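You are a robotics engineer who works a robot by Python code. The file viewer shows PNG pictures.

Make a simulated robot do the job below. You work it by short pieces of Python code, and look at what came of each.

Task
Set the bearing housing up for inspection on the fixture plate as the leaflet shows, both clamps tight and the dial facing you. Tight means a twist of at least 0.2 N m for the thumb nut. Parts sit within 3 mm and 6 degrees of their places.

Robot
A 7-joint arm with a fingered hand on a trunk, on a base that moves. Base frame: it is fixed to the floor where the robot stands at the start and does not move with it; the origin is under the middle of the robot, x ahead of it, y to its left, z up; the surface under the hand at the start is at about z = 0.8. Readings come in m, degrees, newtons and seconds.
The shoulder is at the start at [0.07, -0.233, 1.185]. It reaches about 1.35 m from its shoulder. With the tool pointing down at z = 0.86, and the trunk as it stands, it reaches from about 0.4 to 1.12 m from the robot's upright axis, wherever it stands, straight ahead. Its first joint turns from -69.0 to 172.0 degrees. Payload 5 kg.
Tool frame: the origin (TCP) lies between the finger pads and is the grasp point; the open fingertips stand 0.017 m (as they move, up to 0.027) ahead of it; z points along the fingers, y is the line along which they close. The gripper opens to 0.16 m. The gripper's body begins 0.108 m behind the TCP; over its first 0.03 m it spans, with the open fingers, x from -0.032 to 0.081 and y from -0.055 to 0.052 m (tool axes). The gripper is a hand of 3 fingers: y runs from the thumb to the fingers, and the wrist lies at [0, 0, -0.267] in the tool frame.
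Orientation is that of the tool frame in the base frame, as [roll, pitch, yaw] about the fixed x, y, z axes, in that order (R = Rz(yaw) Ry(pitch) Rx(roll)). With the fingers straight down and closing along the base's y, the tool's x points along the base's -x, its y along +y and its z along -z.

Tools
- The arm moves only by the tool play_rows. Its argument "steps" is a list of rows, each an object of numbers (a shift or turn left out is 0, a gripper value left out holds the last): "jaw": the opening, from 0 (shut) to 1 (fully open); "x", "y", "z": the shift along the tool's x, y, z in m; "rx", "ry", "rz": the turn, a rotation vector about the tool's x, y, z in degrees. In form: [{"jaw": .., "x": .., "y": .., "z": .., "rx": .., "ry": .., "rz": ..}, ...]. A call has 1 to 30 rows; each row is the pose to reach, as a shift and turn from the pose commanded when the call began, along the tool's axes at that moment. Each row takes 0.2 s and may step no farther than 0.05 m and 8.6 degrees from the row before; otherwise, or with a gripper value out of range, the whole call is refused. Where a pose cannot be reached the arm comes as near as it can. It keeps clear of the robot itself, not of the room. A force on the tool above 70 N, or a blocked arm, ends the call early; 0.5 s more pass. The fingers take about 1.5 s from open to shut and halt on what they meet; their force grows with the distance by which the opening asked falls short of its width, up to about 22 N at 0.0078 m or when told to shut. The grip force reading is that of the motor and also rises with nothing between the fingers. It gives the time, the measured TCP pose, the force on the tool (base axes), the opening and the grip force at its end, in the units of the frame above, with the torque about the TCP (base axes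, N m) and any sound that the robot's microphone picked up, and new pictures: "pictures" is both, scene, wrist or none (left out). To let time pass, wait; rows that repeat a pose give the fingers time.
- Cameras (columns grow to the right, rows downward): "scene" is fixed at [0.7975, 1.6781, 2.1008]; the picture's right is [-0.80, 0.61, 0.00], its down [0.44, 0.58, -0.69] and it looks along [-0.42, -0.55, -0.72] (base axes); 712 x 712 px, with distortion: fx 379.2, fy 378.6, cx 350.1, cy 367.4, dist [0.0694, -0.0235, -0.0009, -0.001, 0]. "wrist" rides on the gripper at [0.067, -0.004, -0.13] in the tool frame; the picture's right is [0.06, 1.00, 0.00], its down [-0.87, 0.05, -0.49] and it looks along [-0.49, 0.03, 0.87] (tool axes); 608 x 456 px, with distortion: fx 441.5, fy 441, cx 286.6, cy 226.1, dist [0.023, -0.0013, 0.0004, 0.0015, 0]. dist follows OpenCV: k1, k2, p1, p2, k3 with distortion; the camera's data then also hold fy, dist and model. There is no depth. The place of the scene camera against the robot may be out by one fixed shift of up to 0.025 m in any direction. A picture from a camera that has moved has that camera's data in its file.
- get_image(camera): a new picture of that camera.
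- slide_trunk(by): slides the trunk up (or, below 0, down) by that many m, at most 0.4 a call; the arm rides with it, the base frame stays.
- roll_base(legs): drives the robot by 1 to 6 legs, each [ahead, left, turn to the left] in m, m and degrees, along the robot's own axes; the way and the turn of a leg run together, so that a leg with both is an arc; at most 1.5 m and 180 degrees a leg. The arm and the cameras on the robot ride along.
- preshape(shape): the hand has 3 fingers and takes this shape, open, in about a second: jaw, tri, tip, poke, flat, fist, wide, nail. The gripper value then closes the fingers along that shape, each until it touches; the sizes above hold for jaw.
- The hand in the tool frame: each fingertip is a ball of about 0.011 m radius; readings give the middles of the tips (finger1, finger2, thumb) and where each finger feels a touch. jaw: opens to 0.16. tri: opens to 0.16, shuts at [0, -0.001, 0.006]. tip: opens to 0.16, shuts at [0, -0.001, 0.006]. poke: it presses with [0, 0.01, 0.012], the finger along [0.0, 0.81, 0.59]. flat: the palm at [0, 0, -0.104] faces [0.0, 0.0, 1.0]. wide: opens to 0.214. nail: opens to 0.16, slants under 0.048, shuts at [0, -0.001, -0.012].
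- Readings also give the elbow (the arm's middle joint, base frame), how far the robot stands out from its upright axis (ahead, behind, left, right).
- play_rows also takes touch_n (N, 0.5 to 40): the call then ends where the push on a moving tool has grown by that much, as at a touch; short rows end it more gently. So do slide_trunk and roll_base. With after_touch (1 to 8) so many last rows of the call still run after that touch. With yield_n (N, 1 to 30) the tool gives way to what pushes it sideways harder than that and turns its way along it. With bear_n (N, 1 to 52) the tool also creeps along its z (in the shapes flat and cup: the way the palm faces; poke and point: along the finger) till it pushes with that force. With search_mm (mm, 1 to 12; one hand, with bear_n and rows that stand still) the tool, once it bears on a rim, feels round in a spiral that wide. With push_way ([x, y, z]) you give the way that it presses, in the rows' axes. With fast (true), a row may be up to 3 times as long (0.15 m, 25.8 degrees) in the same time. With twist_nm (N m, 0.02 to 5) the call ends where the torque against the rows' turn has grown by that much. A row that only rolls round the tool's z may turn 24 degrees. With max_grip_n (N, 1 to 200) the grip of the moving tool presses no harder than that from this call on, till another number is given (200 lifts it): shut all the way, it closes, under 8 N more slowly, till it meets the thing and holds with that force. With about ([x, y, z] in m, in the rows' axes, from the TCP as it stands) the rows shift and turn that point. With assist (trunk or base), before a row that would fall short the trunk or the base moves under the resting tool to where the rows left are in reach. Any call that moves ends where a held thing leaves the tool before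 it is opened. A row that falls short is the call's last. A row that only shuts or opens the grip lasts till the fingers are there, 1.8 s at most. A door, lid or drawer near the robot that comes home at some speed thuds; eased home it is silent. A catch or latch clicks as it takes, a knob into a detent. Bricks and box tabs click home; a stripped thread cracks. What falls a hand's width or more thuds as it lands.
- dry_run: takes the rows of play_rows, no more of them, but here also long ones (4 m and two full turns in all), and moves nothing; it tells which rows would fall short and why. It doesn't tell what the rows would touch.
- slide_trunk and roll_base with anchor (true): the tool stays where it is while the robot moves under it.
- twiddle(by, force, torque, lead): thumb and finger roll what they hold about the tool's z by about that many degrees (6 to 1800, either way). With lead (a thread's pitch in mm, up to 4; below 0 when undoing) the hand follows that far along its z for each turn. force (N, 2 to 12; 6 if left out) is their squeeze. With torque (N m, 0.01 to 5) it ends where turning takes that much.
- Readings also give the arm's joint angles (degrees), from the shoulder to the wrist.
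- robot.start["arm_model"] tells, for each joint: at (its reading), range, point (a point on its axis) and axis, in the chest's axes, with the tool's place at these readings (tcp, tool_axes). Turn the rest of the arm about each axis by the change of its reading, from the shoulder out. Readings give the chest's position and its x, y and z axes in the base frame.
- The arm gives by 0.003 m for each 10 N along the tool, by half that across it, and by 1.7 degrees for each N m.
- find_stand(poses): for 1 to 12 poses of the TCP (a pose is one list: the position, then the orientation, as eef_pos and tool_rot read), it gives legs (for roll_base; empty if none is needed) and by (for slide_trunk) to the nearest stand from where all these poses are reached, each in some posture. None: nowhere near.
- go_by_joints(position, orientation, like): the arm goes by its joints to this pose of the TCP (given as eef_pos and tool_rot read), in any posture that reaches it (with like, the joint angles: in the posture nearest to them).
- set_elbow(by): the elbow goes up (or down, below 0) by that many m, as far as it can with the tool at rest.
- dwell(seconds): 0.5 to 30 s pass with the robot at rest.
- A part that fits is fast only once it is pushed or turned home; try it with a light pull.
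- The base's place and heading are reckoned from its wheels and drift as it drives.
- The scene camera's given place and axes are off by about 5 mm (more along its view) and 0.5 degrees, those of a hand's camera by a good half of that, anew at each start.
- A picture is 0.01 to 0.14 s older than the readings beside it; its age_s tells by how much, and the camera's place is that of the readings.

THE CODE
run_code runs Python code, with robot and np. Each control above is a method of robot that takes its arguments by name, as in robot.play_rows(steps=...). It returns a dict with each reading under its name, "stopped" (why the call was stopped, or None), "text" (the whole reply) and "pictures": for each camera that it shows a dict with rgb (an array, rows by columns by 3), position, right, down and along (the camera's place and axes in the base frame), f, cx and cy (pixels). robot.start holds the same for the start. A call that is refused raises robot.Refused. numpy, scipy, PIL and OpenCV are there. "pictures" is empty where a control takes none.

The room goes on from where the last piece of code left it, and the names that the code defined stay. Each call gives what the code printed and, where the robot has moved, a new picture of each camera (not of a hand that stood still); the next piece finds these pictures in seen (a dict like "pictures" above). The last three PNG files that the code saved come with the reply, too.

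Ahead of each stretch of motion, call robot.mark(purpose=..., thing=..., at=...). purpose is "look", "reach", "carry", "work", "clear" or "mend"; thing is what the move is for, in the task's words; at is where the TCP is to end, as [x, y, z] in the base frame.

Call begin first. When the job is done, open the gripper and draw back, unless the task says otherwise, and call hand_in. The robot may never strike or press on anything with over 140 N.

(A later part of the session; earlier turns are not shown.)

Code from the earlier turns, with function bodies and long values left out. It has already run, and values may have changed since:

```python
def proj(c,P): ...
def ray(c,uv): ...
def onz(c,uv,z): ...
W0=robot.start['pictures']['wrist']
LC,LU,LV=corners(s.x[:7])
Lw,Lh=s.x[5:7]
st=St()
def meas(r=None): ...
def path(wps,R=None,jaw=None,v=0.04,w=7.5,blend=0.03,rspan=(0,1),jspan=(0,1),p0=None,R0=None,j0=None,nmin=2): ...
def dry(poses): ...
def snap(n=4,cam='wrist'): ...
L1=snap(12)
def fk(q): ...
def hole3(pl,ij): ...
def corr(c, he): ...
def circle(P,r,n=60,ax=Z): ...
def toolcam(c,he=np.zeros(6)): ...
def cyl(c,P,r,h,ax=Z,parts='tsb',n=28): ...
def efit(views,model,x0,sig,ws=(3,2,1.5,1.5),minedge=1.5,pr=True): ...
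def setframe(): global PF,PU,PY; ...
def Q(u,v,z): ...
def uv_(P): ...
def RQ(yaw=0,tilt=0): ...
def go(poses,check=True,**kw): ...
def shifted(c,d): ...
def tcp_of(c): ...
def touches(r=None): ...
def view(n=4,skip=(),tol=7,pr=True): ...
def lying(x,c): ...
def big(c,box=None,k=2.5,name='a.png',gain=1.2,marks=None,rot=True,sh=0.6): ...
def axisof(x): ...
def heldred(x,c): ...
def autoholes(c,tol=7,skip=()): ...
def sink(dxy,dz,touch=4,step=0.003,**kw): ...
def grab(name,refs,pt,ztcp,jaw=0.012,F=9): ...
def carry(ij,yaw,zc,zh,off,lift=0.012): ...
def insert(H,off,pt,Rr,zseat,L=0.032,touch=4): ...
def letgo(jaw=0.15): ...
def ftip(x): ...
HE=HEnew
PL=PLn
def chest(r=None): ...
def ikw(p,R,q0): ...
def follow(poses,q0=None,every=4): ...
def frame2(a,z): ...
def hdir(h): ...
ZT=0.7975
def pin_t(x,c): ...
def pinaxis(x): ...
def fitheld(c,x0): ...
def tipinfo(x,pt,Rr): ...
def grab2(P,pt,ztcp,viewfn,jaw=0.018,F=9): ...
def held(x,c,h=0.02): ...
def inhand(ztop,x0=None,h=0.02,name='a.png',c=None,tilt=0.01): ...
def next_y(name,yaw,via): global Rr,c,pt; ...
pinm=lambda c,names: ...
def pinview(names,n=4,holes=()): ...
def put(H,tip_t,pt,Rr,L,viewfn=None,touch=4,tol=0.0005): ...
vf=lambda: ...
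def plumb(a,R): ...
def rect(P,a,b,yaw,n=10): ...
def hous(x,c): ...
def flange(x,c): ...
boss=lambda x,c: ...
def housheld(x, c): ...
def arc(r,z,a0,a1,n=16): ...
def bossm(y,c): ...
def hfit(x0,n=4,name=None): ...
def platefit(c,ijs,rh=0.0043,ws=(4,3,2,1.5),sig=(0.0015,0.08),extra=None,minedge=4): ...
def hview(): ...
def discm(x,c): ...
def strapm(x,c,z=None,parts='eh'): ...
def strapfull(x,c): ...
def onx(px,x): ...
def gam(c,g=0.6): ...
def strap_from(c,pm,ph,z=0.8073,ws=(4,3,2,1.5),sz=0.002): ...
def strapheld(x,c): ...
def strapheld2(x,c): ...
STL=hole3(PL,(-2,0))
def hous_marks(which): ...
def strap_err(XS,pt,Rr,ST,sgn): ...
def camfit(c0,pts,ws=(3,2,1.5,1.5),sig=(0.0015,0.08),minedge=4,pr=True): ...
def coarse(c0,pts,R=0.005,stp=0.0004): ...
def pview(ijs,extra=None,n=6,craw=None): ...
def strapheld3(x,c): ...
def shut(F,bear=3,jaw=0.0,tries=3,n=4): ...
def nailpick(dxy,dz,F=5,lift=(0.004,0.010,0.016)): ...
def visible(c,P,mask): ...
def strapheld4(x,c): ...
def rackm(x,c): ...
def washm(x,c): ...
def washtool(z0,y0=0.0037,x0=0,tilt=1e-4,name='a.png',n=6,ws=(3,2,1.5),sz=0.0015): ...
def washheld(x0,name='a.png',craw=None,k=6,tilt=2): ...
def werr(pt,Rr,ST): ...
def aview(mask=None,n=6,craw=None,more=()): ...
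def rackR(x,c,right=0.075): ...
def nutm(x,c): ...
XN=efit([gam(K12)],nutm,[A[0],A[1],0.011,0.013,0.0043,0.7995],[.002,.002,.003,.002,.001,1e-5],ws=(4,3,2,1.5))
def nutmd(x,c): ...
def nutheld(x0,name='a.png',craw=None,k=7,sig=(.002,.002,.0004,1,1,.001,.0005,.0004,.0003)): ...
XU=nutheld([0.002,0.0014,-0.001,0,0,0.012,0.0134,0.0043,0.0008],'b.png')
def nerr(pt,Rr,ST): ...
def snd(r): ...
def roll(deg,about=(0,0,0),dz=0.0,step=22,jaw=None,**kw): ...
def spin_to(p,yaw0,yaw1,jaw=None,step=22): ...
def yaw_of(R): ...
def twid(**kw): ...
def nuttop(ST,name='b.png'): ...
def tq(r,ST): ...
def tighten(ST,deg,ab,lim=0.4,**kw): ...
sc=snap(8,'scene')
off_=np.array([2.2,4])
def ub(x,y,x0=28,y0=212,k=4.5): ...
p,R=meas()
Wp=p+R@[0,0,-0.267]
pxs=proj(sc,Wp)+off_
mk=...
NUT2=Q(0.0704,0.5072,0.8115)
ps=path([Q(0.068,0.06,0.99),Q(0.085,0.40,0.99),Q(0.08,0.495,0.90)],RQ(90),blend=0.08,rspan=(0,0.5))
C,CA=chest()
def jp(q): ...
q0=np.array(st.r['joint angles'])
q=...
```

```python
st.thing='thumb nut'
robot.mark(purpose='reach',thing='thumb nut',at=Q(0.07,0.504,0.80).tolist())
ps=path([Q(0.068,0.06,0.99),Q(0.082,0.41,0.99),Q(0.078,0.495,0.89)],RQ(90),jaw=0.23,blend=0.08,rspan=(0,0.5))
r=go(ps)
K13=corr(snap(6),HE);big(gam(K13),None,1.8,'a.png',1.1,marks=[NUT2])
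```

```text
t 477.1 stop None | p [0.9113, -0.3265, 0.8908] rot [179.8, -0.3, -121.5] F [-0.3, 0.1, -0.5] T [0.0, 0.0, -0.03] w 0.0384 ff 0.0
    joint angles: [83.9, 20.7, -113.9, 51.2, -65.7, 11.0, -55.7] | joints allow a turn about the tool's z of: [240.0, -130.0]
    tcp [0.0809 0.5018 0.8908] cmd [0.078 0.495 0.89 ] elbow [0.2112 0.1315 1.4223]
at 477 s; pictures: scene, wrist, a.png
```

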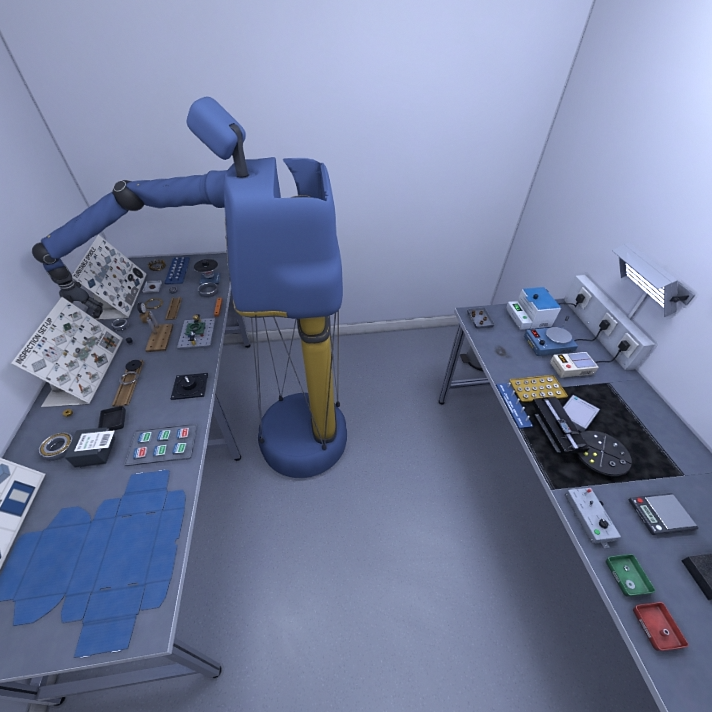

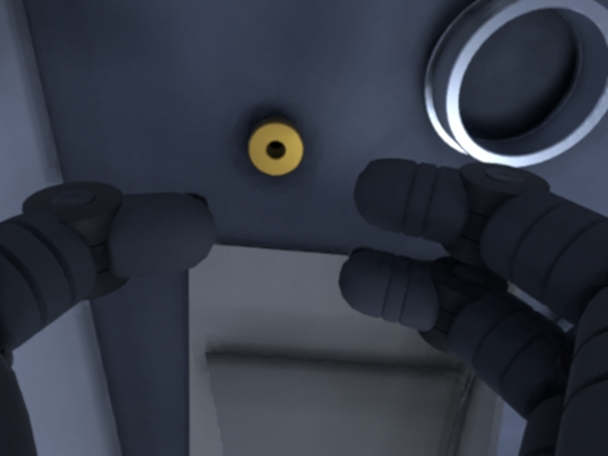

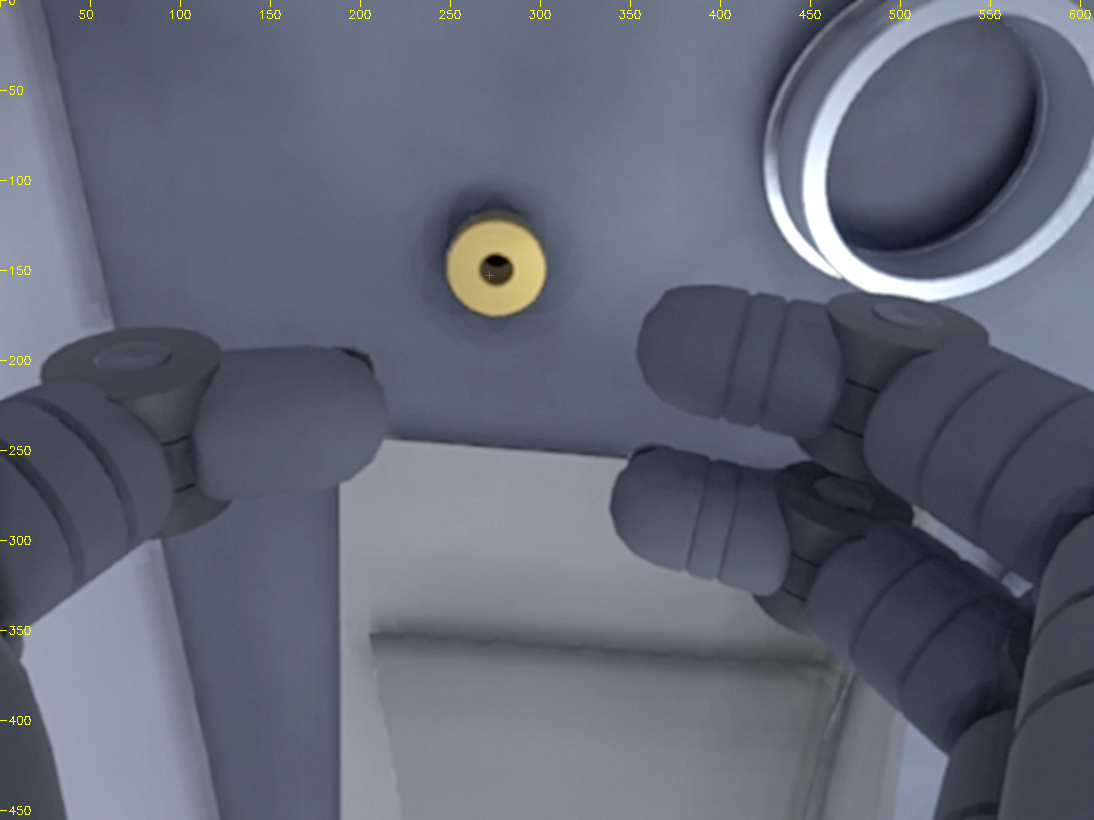

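```python
print(XN)
u0=uv_(onz(K13,np.array([275.5,149.5]),0.8115));print(u0)
XN2=efit([gam(K13)],nutm,[u0[0],u0[1],XN[2],0.0133,XN[4],0.7985],[.002,.002,.0005,.0004,.0005,.0005],ws=(4,3,2,1.5))
big(gam(K13),(220,100,330,200),8,'a.png',1.1,marks=nutm(XN2,K13))
pt,Rr=tcp_of(K13);print(uv_(pt))
# ring position
cR=onz(K13,np.array([533.,81.]),0.83);print(uv_(cR))
```

```text
[0.5232 0.1009 0.0098 0.0135 0.0043 0.7995]
[0.072  0.5053 0.8115]
fit [0.0711 0.5054 0.0105 0.0133 0.0045 0.7985] med px 0.09 used [79]
[0.0787 0.5023 0.8915]
[0.1117 0.4027 0.83  ]
at 477 s; pictures: a.png
```

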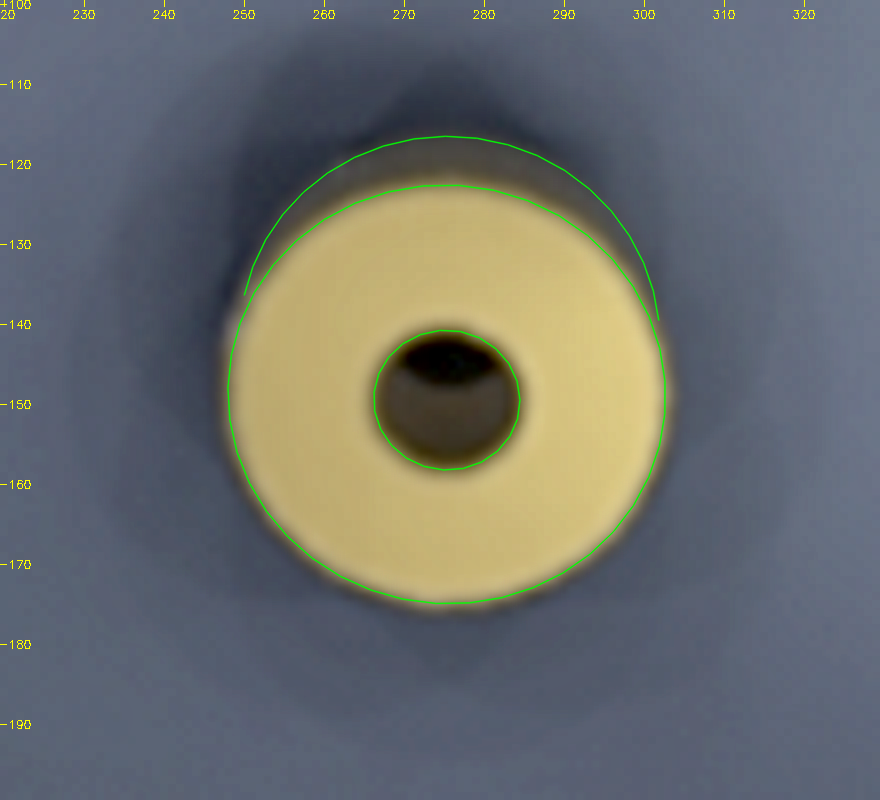

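```python
rm=lambda x,c:cyl(c,Q(x[0],x[1],x[2]),x[3],x[2]-0.7985,parts='tb',n=48)+[circle(Q(x[0],x[1],x[2]),x[4],40)]
xr=efit([gam(K13)],rm,[0.1117,0.4027,0.83,0.037,0.031],[.004,.004,.004,.002,.002],ws=(8,6,4,3,2,1.5))
lf=np.array([Q(0.005,0.365+0.14*t,0.80+0.27*t) for t in np.linspace(0,1,10)])
big(gam(K13),(380,0,608,200),4,'a.png',1.1,marks=rm(xr,K13))
tc=toolcam(snap(2),HE)
for px_ in[(505,176),(470,272),(72,197)]:
    d=ray(tc,np.array(px_,float));
    for xx in(0.028,0.013,-0.002):
        t=(xx-tc['position'][0])/d[0];print(px_,xx,tc['position']+t*d)
```

```text
fit [0.1079 0.3959 0.8135 0.0404 0.0343] med px 0.04 used [61]
(505, 176) 0.028 [ 0.028   0.0511 -0.0269]
(505, 176) 0.013 [0.013  0.0726 0.0117]
(505, 176) -0.002 [-0.002   0.0941  0.0503]
(470, 272) 0.028 [ 0.028   0.0279 -0.0677]
(470, 272) 0.013 [ 0.013   0.0401 -0.0454]
(470, 272) -0.002 [-0.002   0.0523 -0.0232]
(72, 197) 0.028 [ 0.028  -0.0394 -0.0499]
(72, 197) 0.013 [ 0.013  -0.0542 -0.0205]
(72, 197) -0.002 [-0.002  -0.069   0.0089]
at 477 s; pictures: a.png
```

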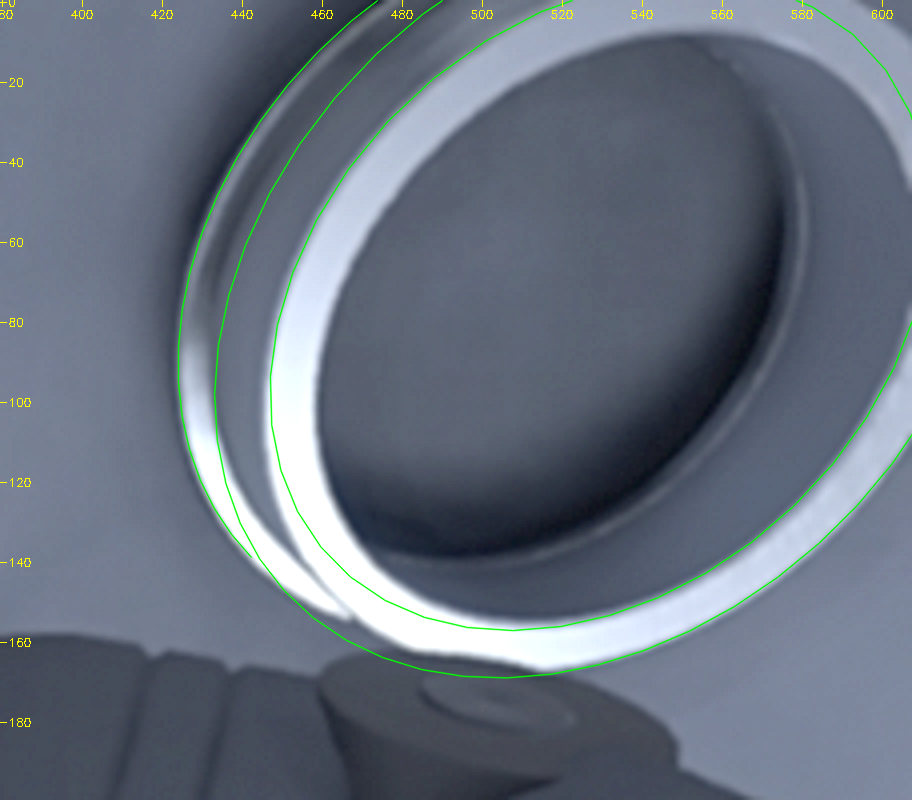

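```python
Rk=RQ(80);NUT2=Q(XN2[0],XN2[1],0.7985)
tgt=NUT2-Rk@np.array([0,0.003,0]);tgt[2]=0.819
r=go(path([st.p+(tgt-pt)],Rk,v=0.025,rspan=(0,0.7)),touch_n=6) if False else go(path([st.p+(tgt-pt)],Rk,v=0.02,rspan=(0,0.7)))
K14=corr(snap(6),HE);pt,Rr=tcp_of(K14)
XN2b=efit([gam(K14)],nutm,XN2,[.002,.002,.0005,.0001,.0003,.0015],ws=(6,4,3,2,1.5))
big(gam(K14),(160,100,420,300),4,'a.png',1.1,marks=nutm(XN2b,K14))
print('nut in tool',Rr.T@(Q(XN2b[0],XN2b[1],XN2b[5])-pt),uv_(pt))
```

```text
t 479.1 stop None | p [0.9206, -0.322, 0.8155] rot [180.0, -0.2, -131.1] F [0.3, -0.5, 0.2] T [0.0, -0.01, -0.06] w 0.0384 ff 0.0
    joint angles: [77.7, 16.1, -113.1, 40.7, -63.3, 10.9, -50.6] | joints allow a turn about the tool's z of: [250.0, -140.0]
    tcp [0.0723 0.5075 0.8155] cmd [0.071  0.501  0.8175] elbow [0.1671 0.1337 1.3597]
fit [0.0735 0.5049 0.0002 0.0134 0.0046 0.8099] med px 0.20 used [83]
nut in tool [0.0003 0.0028 0.0068] [0.0736 0.5076 0.8167]
at 479 s; pictures: scene, wrist, a.png
```

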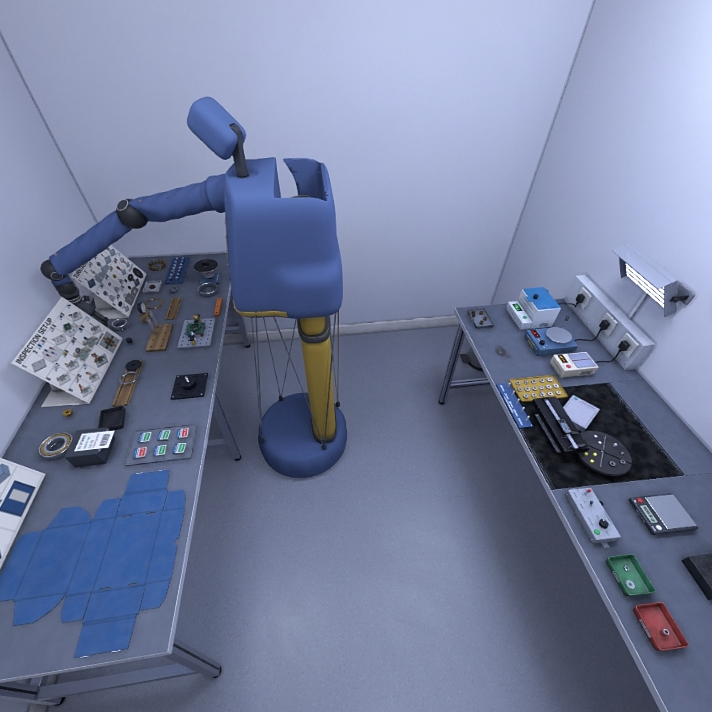

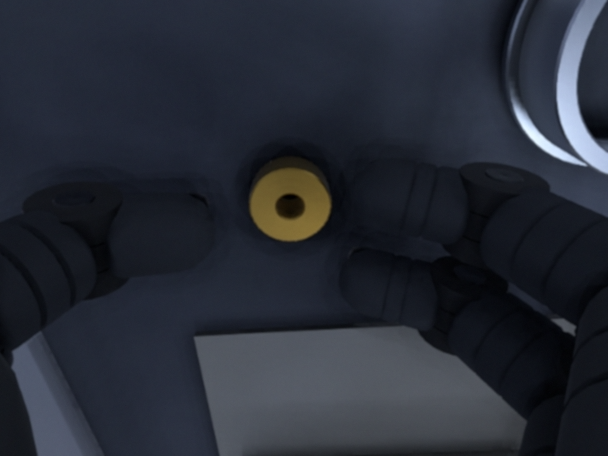

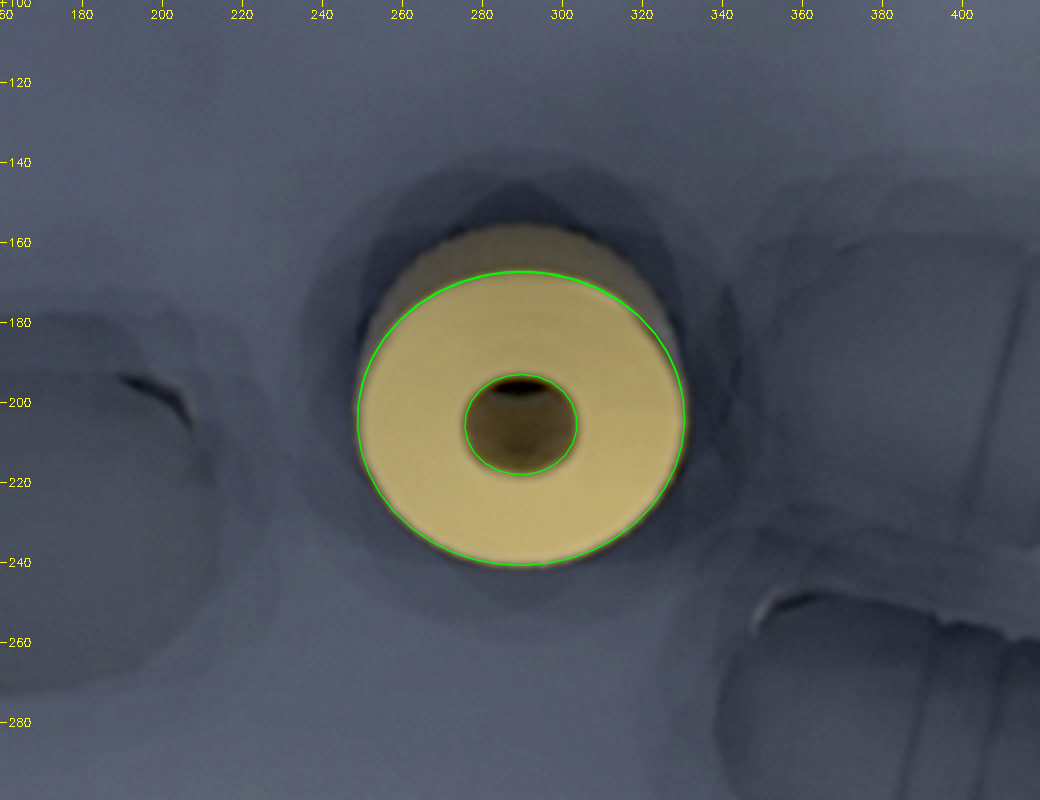

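```python
r=nailpick(np.zeros(3),-0.023,F=8)
XU2=nutheld(XU);print(XU,XU2)
```

```text
t 481.3 stop stopped in row 8: the force on the tool changed by as much as was asked; the commanded pose now lies on the row's line, as far along as the tool got | p [0.9199, -0.3241, 0.7979] rot [180.0, -0.2, -131.1] F [-0.2, 0.2, 0.1] T [0.0, 0.0, -0.01] w 0.038 ff 0.0
    joint angles: [76.4, 15.1, -113.5, 38.3, -62.4, 11.4, -51.5] | joints allow a turn about the tool's z of: [360.0, -140.0] | stopped in row 8: the force on the tool changed by as much as was asked; the commanded pose now lies on the row's line, as far along as the tool got
    tcp [0.0745 0.508  0.7979] cmd [0.0745 0.508  0.7979] elbow [0.1576 0.1308 1.3493]
[[0.0153, 0.0286, -0.0124], [-0.0152, 0.0288, -0.012], [-0.0006, -0.0313, -0.0127]]
t 483.5 stop None | p [0.9183, -0.3236, 0.798] rot [180.0, -0.2, -131.1] F [-1.0, 1.0, 3.2] T [0.02, -0.04, 0.02] w 0.0176 ff 2.9
    mean force: [-0.04, -0.04, 3.09] | touch: [[0.0132, 0.0149, -0.0058], [-0.0133, 0.013, -0.0051], [0.0003, -0.0175, -0.0075]] | joint angles: [76.4, 15.1, -113.5, 38.2, -62.4, 11.4, -51.5] | joints allow a turn about the tool's z of: [360.0, -140.0]
    tcp [0.0748 0.5064 0.798 ] cmd [0.0748 0.5064 0.798 ] elbow [0.156  0.1307 1.3498]
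t 484.3 stop None | p [0.9179, -0.3237, 0.7981] rot [179.8, -0.3, -131.1] F [-1.6, 0.8, 3.7] T [0.0, 0.07, 0.0] w 0.0148 ff 8.2
    mean force: [0.09, 0.52, 2.77] | touch: [[0.0112, 0.0125, -0.0087], [-0.0087, 0.0089, -0.0113], [0.001, -0.0133, -0.0114]] | joint angles: [76.3, 15.1, -113.5, 38.2, -62.4, 11.5, -51.5] | joints allow a turn about the tool's z of: [360.0, -140.0]
    tcp [0.0751 0.5061 0.7981] cmd [0.0751 0.5061 0.7981] elbow [0.156  0.1307 1.3498]
[[0.0141, 0.0175, -0.0114], [-0.0153, 0.0152, -0.0116], [0.0004, -0.022, -0.0148]]
t 485.4 stop None | p [0.9184, -0.3244, 0.8133] rot [179.9, -0.3, -131.1] F [0.0, 0.7, 0.1] T [0.05, 0.02, -0.01] w 0.0143 ff 8.1
    touch: [[0.01, 0.0113, -0.0123], [-0.0086, 0.0089, -0.0121], [0.0018, -0.0119, -0.0128]] | joint angles: [77.4, 16.1, -113.0, 40.4, -63.1, 10.7, -50.9] | joints allow a turn about the tool's z of: [360.0, -140.0]
    tcp [0.0755 0.5068 0.8133] cmd [0.0751 0.5061 0.8141] elbow [0.1651 0.1327 1.3609]
[[0.0148, 0.0165, -0.0105], [-0.0153, 0.0152, -0.0116], [-0.0001, -0.0218, -0.0131]]
fit [ 0.0035  0.002  -0.0009  0.3716 -4.568   0.015   0.0115  0.0056  0.0001] med px 0.01 used [32]
[ 0.0023  0.0012 -0.001   0.4926 -3.9077  0.0161  0.0127  0.0041  0.0025] [ 0.0035  0.002  -0.0009  0.3716 -4.568   0.015   0.0115  0.0056  0.0001]
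at 485 s; pictures: scene, wrist, a.png
```

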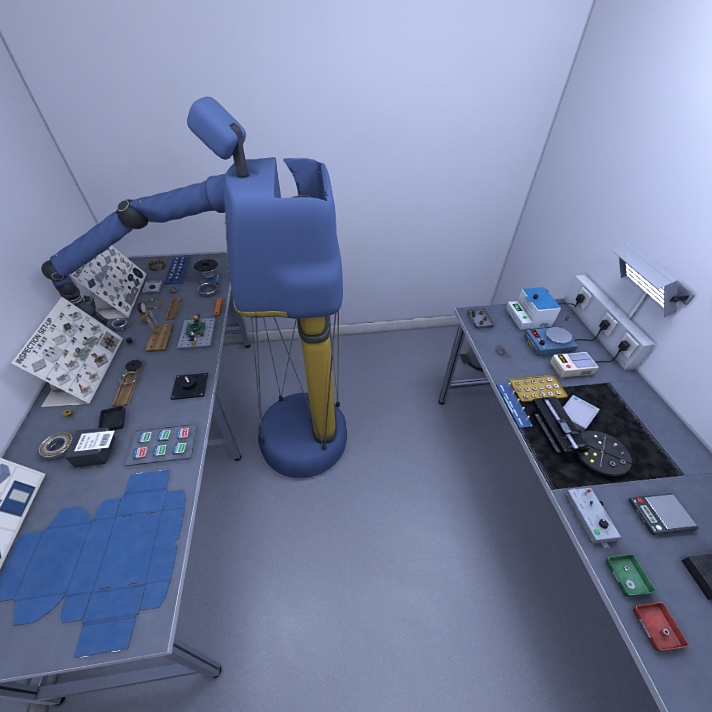

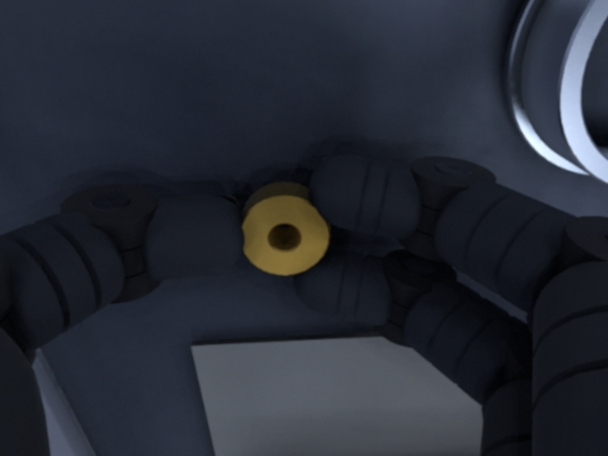

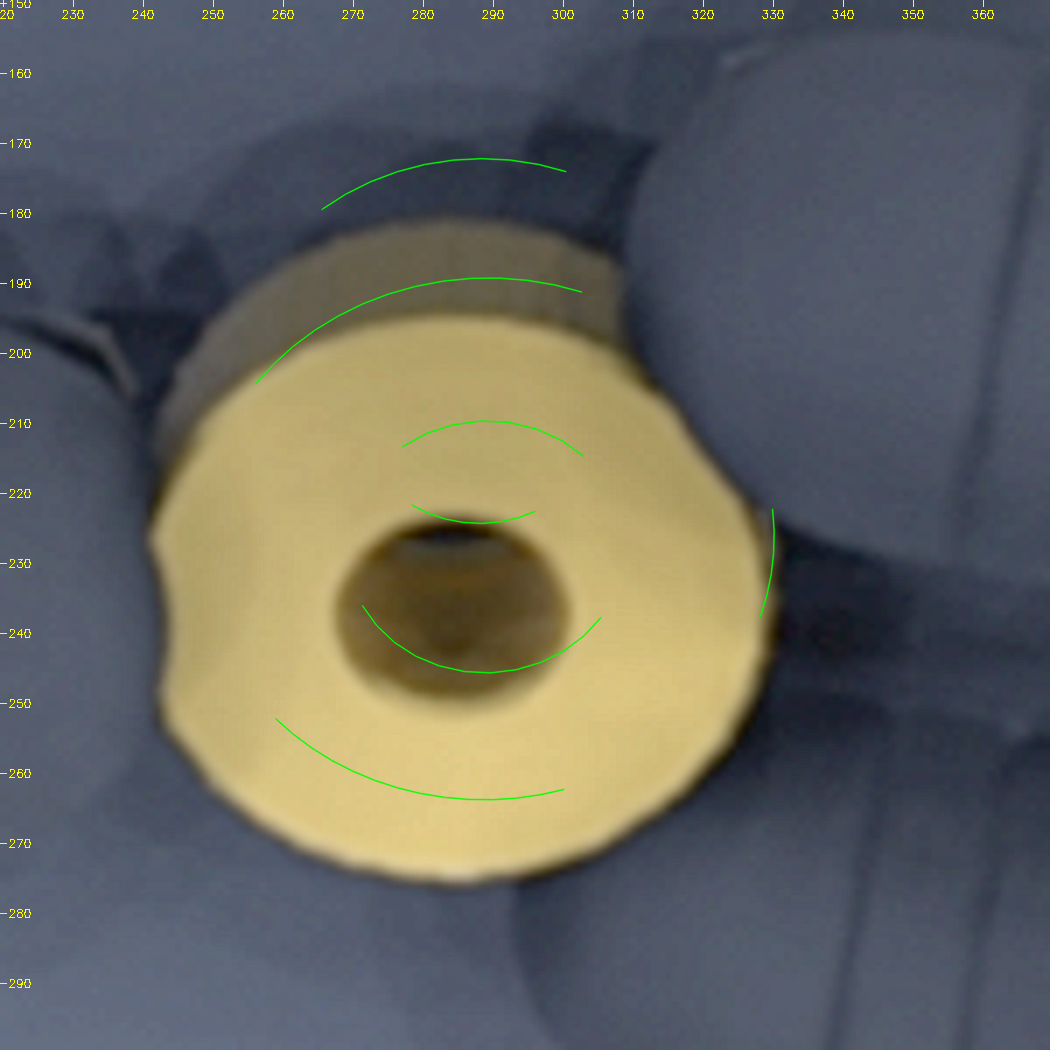

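```python
craw=snap(6);tc=toolcam(craw,HE)
d=ray(tc,np.array([284.3,237]));t=(-0.0125-tc['position'][2])/d[2];t0=tc['position']+t*d;print(t0)
XU2=nutheld([t0[0],t0[1],-0.001,0,0,0.0115,0.0134,0.0046,0.0],craw=craw,sig=(.002,.002,.001,1.5,1.5,.0006,.0001,.0002,.00002))
# nut on the table before the pick, fitted with its lower edge
XN2c=efit([gam(K14)],nutm,[0.0735,0.5049,0.0115,0.0134,0.0046,0.7986],[.001,.001,.001,.0001,.0003,.001],ws=(3,2,1.5))
big(gam(K14),(220,130,360,260),6,'b.png',1.1,marks=nutm(XN2c,K14))
```

```text
[-0.0003  0.0011 -0.0125]
fit [-0.0016  0.0011  0.0002 -0.3516 -3.1667  0.0115  0.0133  0.0044  0.    ] med px 0.12 used [70]
fit [0.0734 0.5049 0.0106 0.0135 0.0046 0.7993] med px 0.17 used [84]
at 485 s; pictures: a.png, b.png
```

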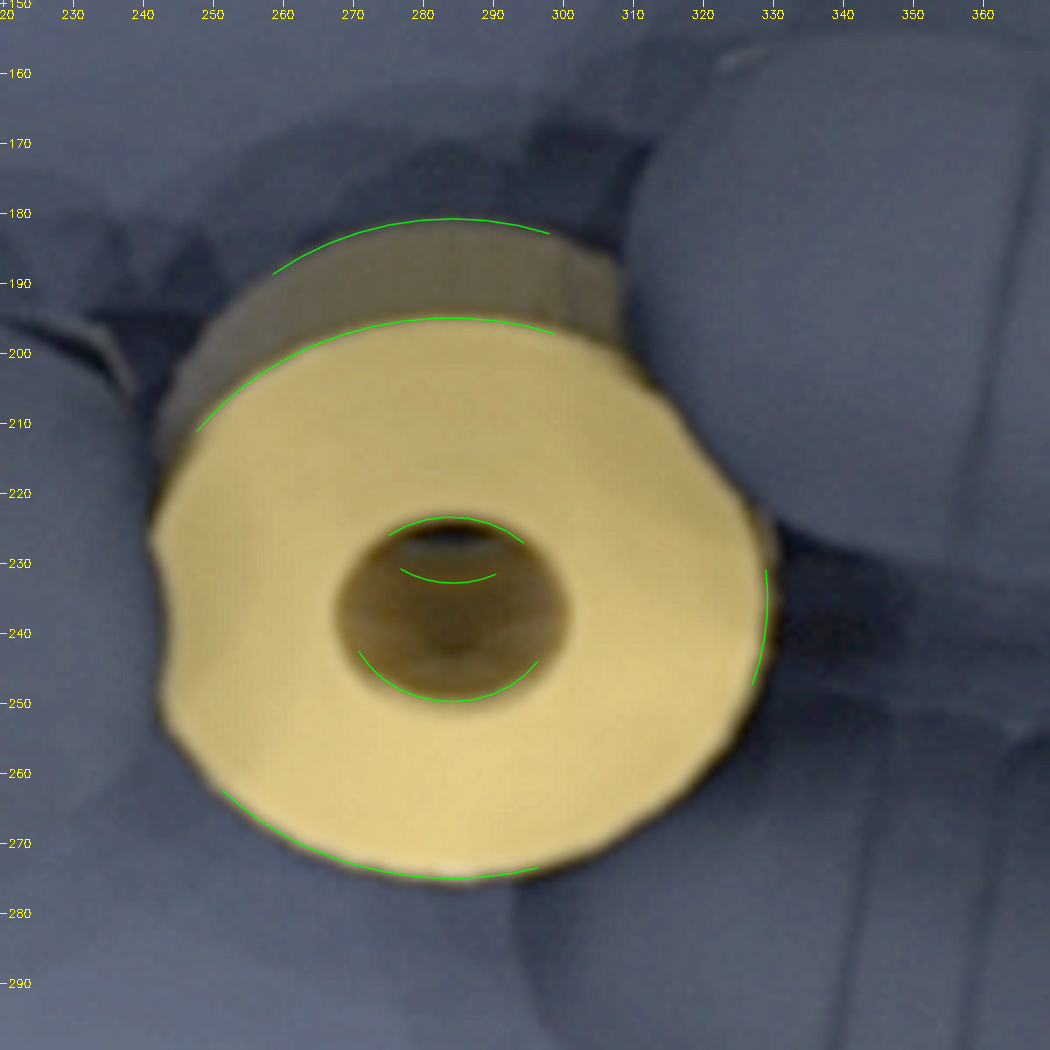

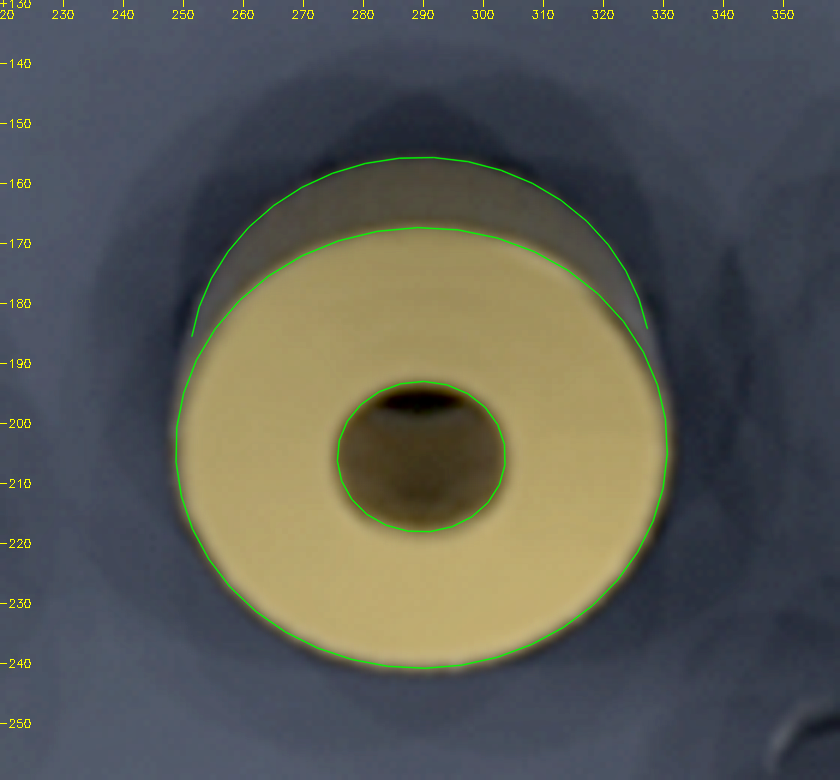

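```python
nb=np.array([-0.0012,0.0011,0.0])
Rq=RQ(120);tgt=np.r_[STL[:2],0.882]-Rq@nb
robot.mark(purpose='carry',thing='thumb nut',at=(np.r_[STL[:2],0.86]).tolist())
ps=path([Q(0.078,0.50,0.87),Q(0.07,0.33,0.975),Q(-0.045,0.09,0.965),np.r_[tgt[:2],0.92],tgt],Rq,blend=0.06,rspan=(0.35,0.85))
print(len(ps));follow(ps)
r=go(ps);print(r['fingertips'])
craw=snap(6);XU3=nutheld(XU2,craw=craw,name='b.png',sig=(.002,.002,.001,1.5,1.5,.0001,.0001,.0002,.00002))
d,pt,Rr=aview(craw=craw);e=nerr(pt,Rr,STL)
big(gam(d),None,1.8,'a.png',1.1,marks=d['pts']+[circle(np.r_[STL[:2],0.870],0.003,24)])
```

```text
18
0 [  78.   17. -113.   41.  -64.   11.  -51.] err 0.0 [0.1708 0.1364 1.3655]
4 [  86.   32. -108.   75.  -69.    1.  -36.] err 0.0 [0.309  0.1012 1.4421]
8 [  89.   40. -108.  101.  -72.   -5.  -31.] err 0.0 [0.3748 0.0646 1.4691]
12 [  88.   38. -110.  120.  -72.  -12.  -33.] err 0.0 [0.3665 0.0695 1.4594]
16 [  80.   35. -114.  128.  -70.  -24.  -31.] err 0.0 [0.3387 0.0781 1.3959]
17 [  79.   35. -115.  127.  -69.  -26.  -32.] err 0.0 [0.3375 0.0765 1.385 ]
t 489.3 stop None | p [0.5531, 0.0502, 0.8772] rot [-179.9, -0.2, -91.0] F [0.0, 0.5, 0.1] T [0.02, 0.0, -0.02] w 0.0143 ff 8.1
    touch: [[0.0105, 0.0116, -0.0116], [-0.0096, 0.0094, -0.0123], [0.0, -0.0119, -0.0128]] | joint angles: [81.0, 33.0, -117.9, 126.5, -67.4, -25.5, -30.1] | joints allow a turn about the tool's z of: [200.0, -140.0]
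    tcp [-0.0611  0.0018  0.8772] cmd [-0.0595  0.0016  0.882 ] elbow [0.3211 0.0868 1.398 ]
[[0.0146, 0.017, -0.0116], [-0.0153, 0.0152, -0.0116], [-0.0001, -0.0218, -0.0131]]
fit [-0.0015  0.0013  0.0003 -0.1771  0.3828  0.0116  0.0132  0.0048  0.    ] med px 0.20 used [71]
5 marks
fit [-0.0002 -0.0009 -0.0008  0.3534 -0.205   0.0358] med px 0.25 used [94]
tcp [-0.0602  0.0023  0.8769] cmd [-0.0595  0.0016  0.882 ] meas [-0.0611  0.0018  0.8772]
nut bottom - stud [-0.0007  0.0007  0.8769]
at 489 s; pictures: scene, wrist, b.png, a.png
```

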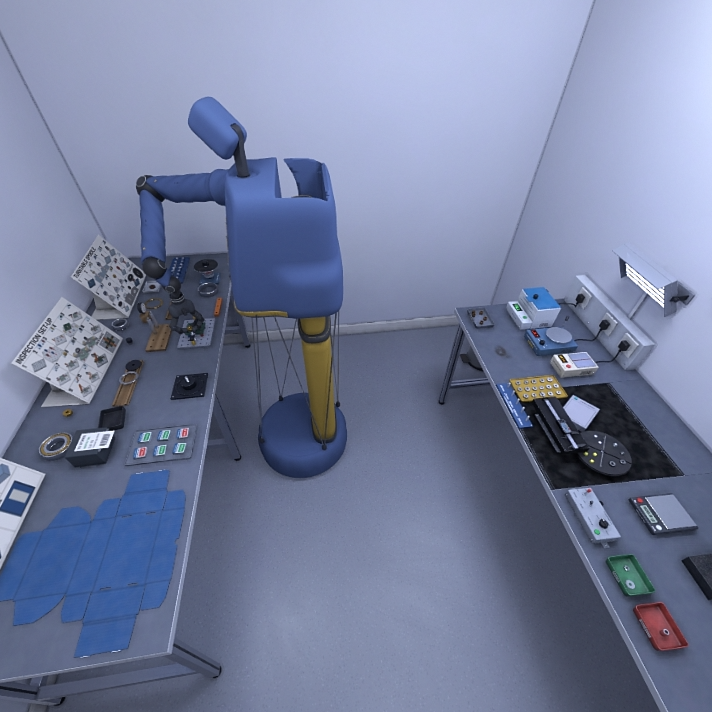

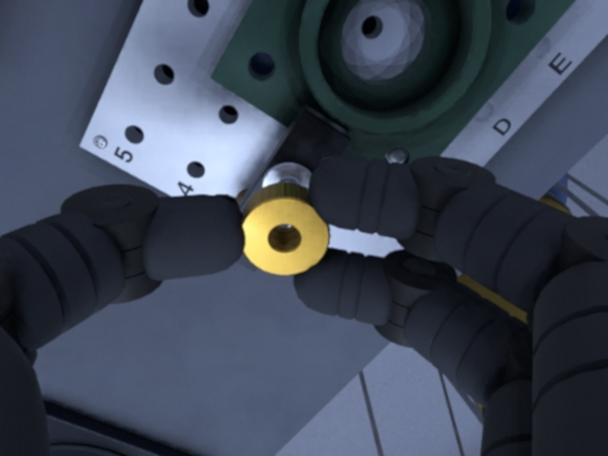

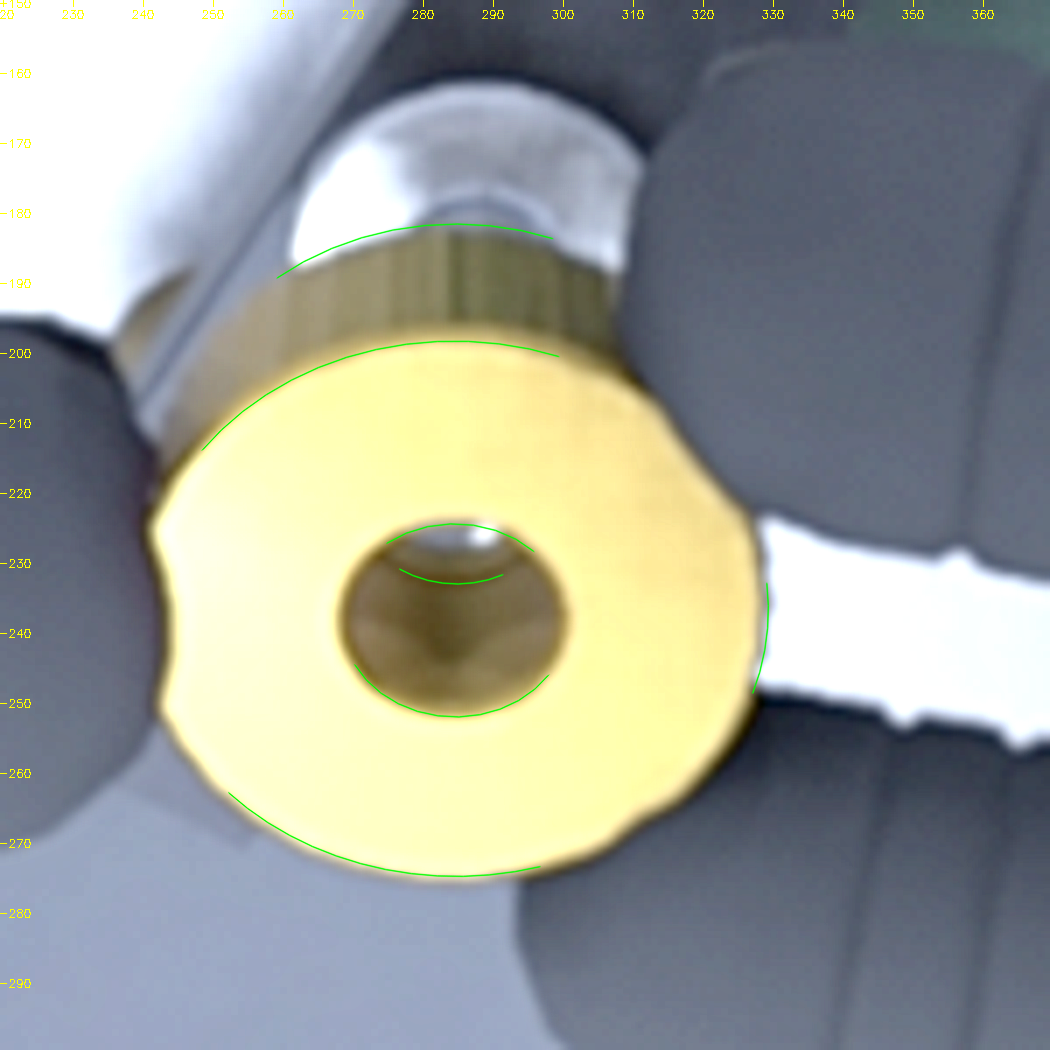

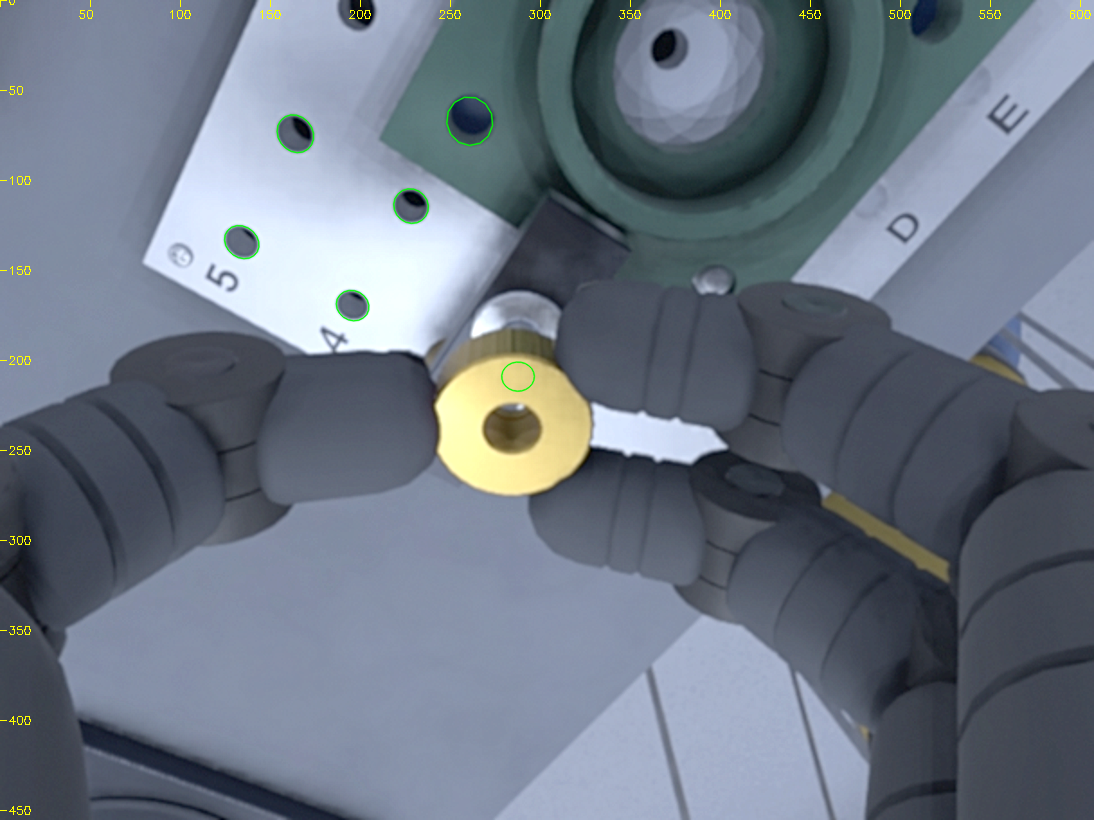

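```python
more=[circle(hole3(PL,(0,0)),0.0041,20)]
d,pt,Rr=aview(craw=craw,more=more);nb=np.array([-0.0013,0.0012,0.0]);e=nerr(pt,Rr,STL)
robot.mark(purpose='work',thing='thumb nut',at=(np.r_[STL[:2],0.8596]).tolist())
r=sink(-e*0.9,-0.022,touch=2.5,step=0.002)
d,pt,Rr=aview(more=more);e=nerr(pt,Rr,STL)
big(gam(d),(200,130,380,300),5,'a.png',1.1,marks=[circle(np.r_[STL[:2],0.870],0.003,24)])
```

```text
6 marks
fit [-0.0004 -0.001  -0.0005  0.3946 -0.0824 -0.0571] med px 0.26 used [114]
tcp [-0.0602  0.0022  0.8766] cmd [-0.0595  0.0016  0.882 ] meas [-0.0611  0.0018  0.8772]
nut bottom - stud [-0.0007  0.0005  0.8766]
t 491.1 stop stopped in row 6: the force on the tool changed by as much as was asked; the commanded pose now lies on the row's line, as far along as the tool got | p [0.5521, 0.0494, 0.8701] rot [-179.9, -0.1, -91.0] F [-0.1, 0.2, 0.6] T [0.01, -0.02, 0.05] w 0.0141 ff 8.0
    touch: [[0.0099, 0.0108, -0.0122], [-0.0094, 0.0106, -0.0125], [0.0, -0.0125, -0.0138]] | joint angles: [80.2, 33.2, -118.0, 125.9, -66.9, -26.1, -31.0] | joints allow a turn about the tool's z of: [200.0, -140.0] | stopped in row 6: the force on the tool changed by as much as was asked; the commanded pose now lies on the row's line, as far along as the tool got
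    tcp [-0.0599  0.0013  0.8701] cmd [-0.0599  0.0013  0.8701] elbow [0.3234 0.0814 1.3925]
5 marks
fit [-0.0003 -0.0013  0.0003  0.4371 -0.0444 -0.0699] med px 0.23 used [94]
tcp [-0.0596  0.0014  0.8688] cmd [-0.0599  0.0013  0.8701] meas [-0.0599  0.0013  0.8701]
nut bottom - stud [-0.0002 -0.0003  0.8688]
at 491 s; pictures: scene, wrist, a.png
```

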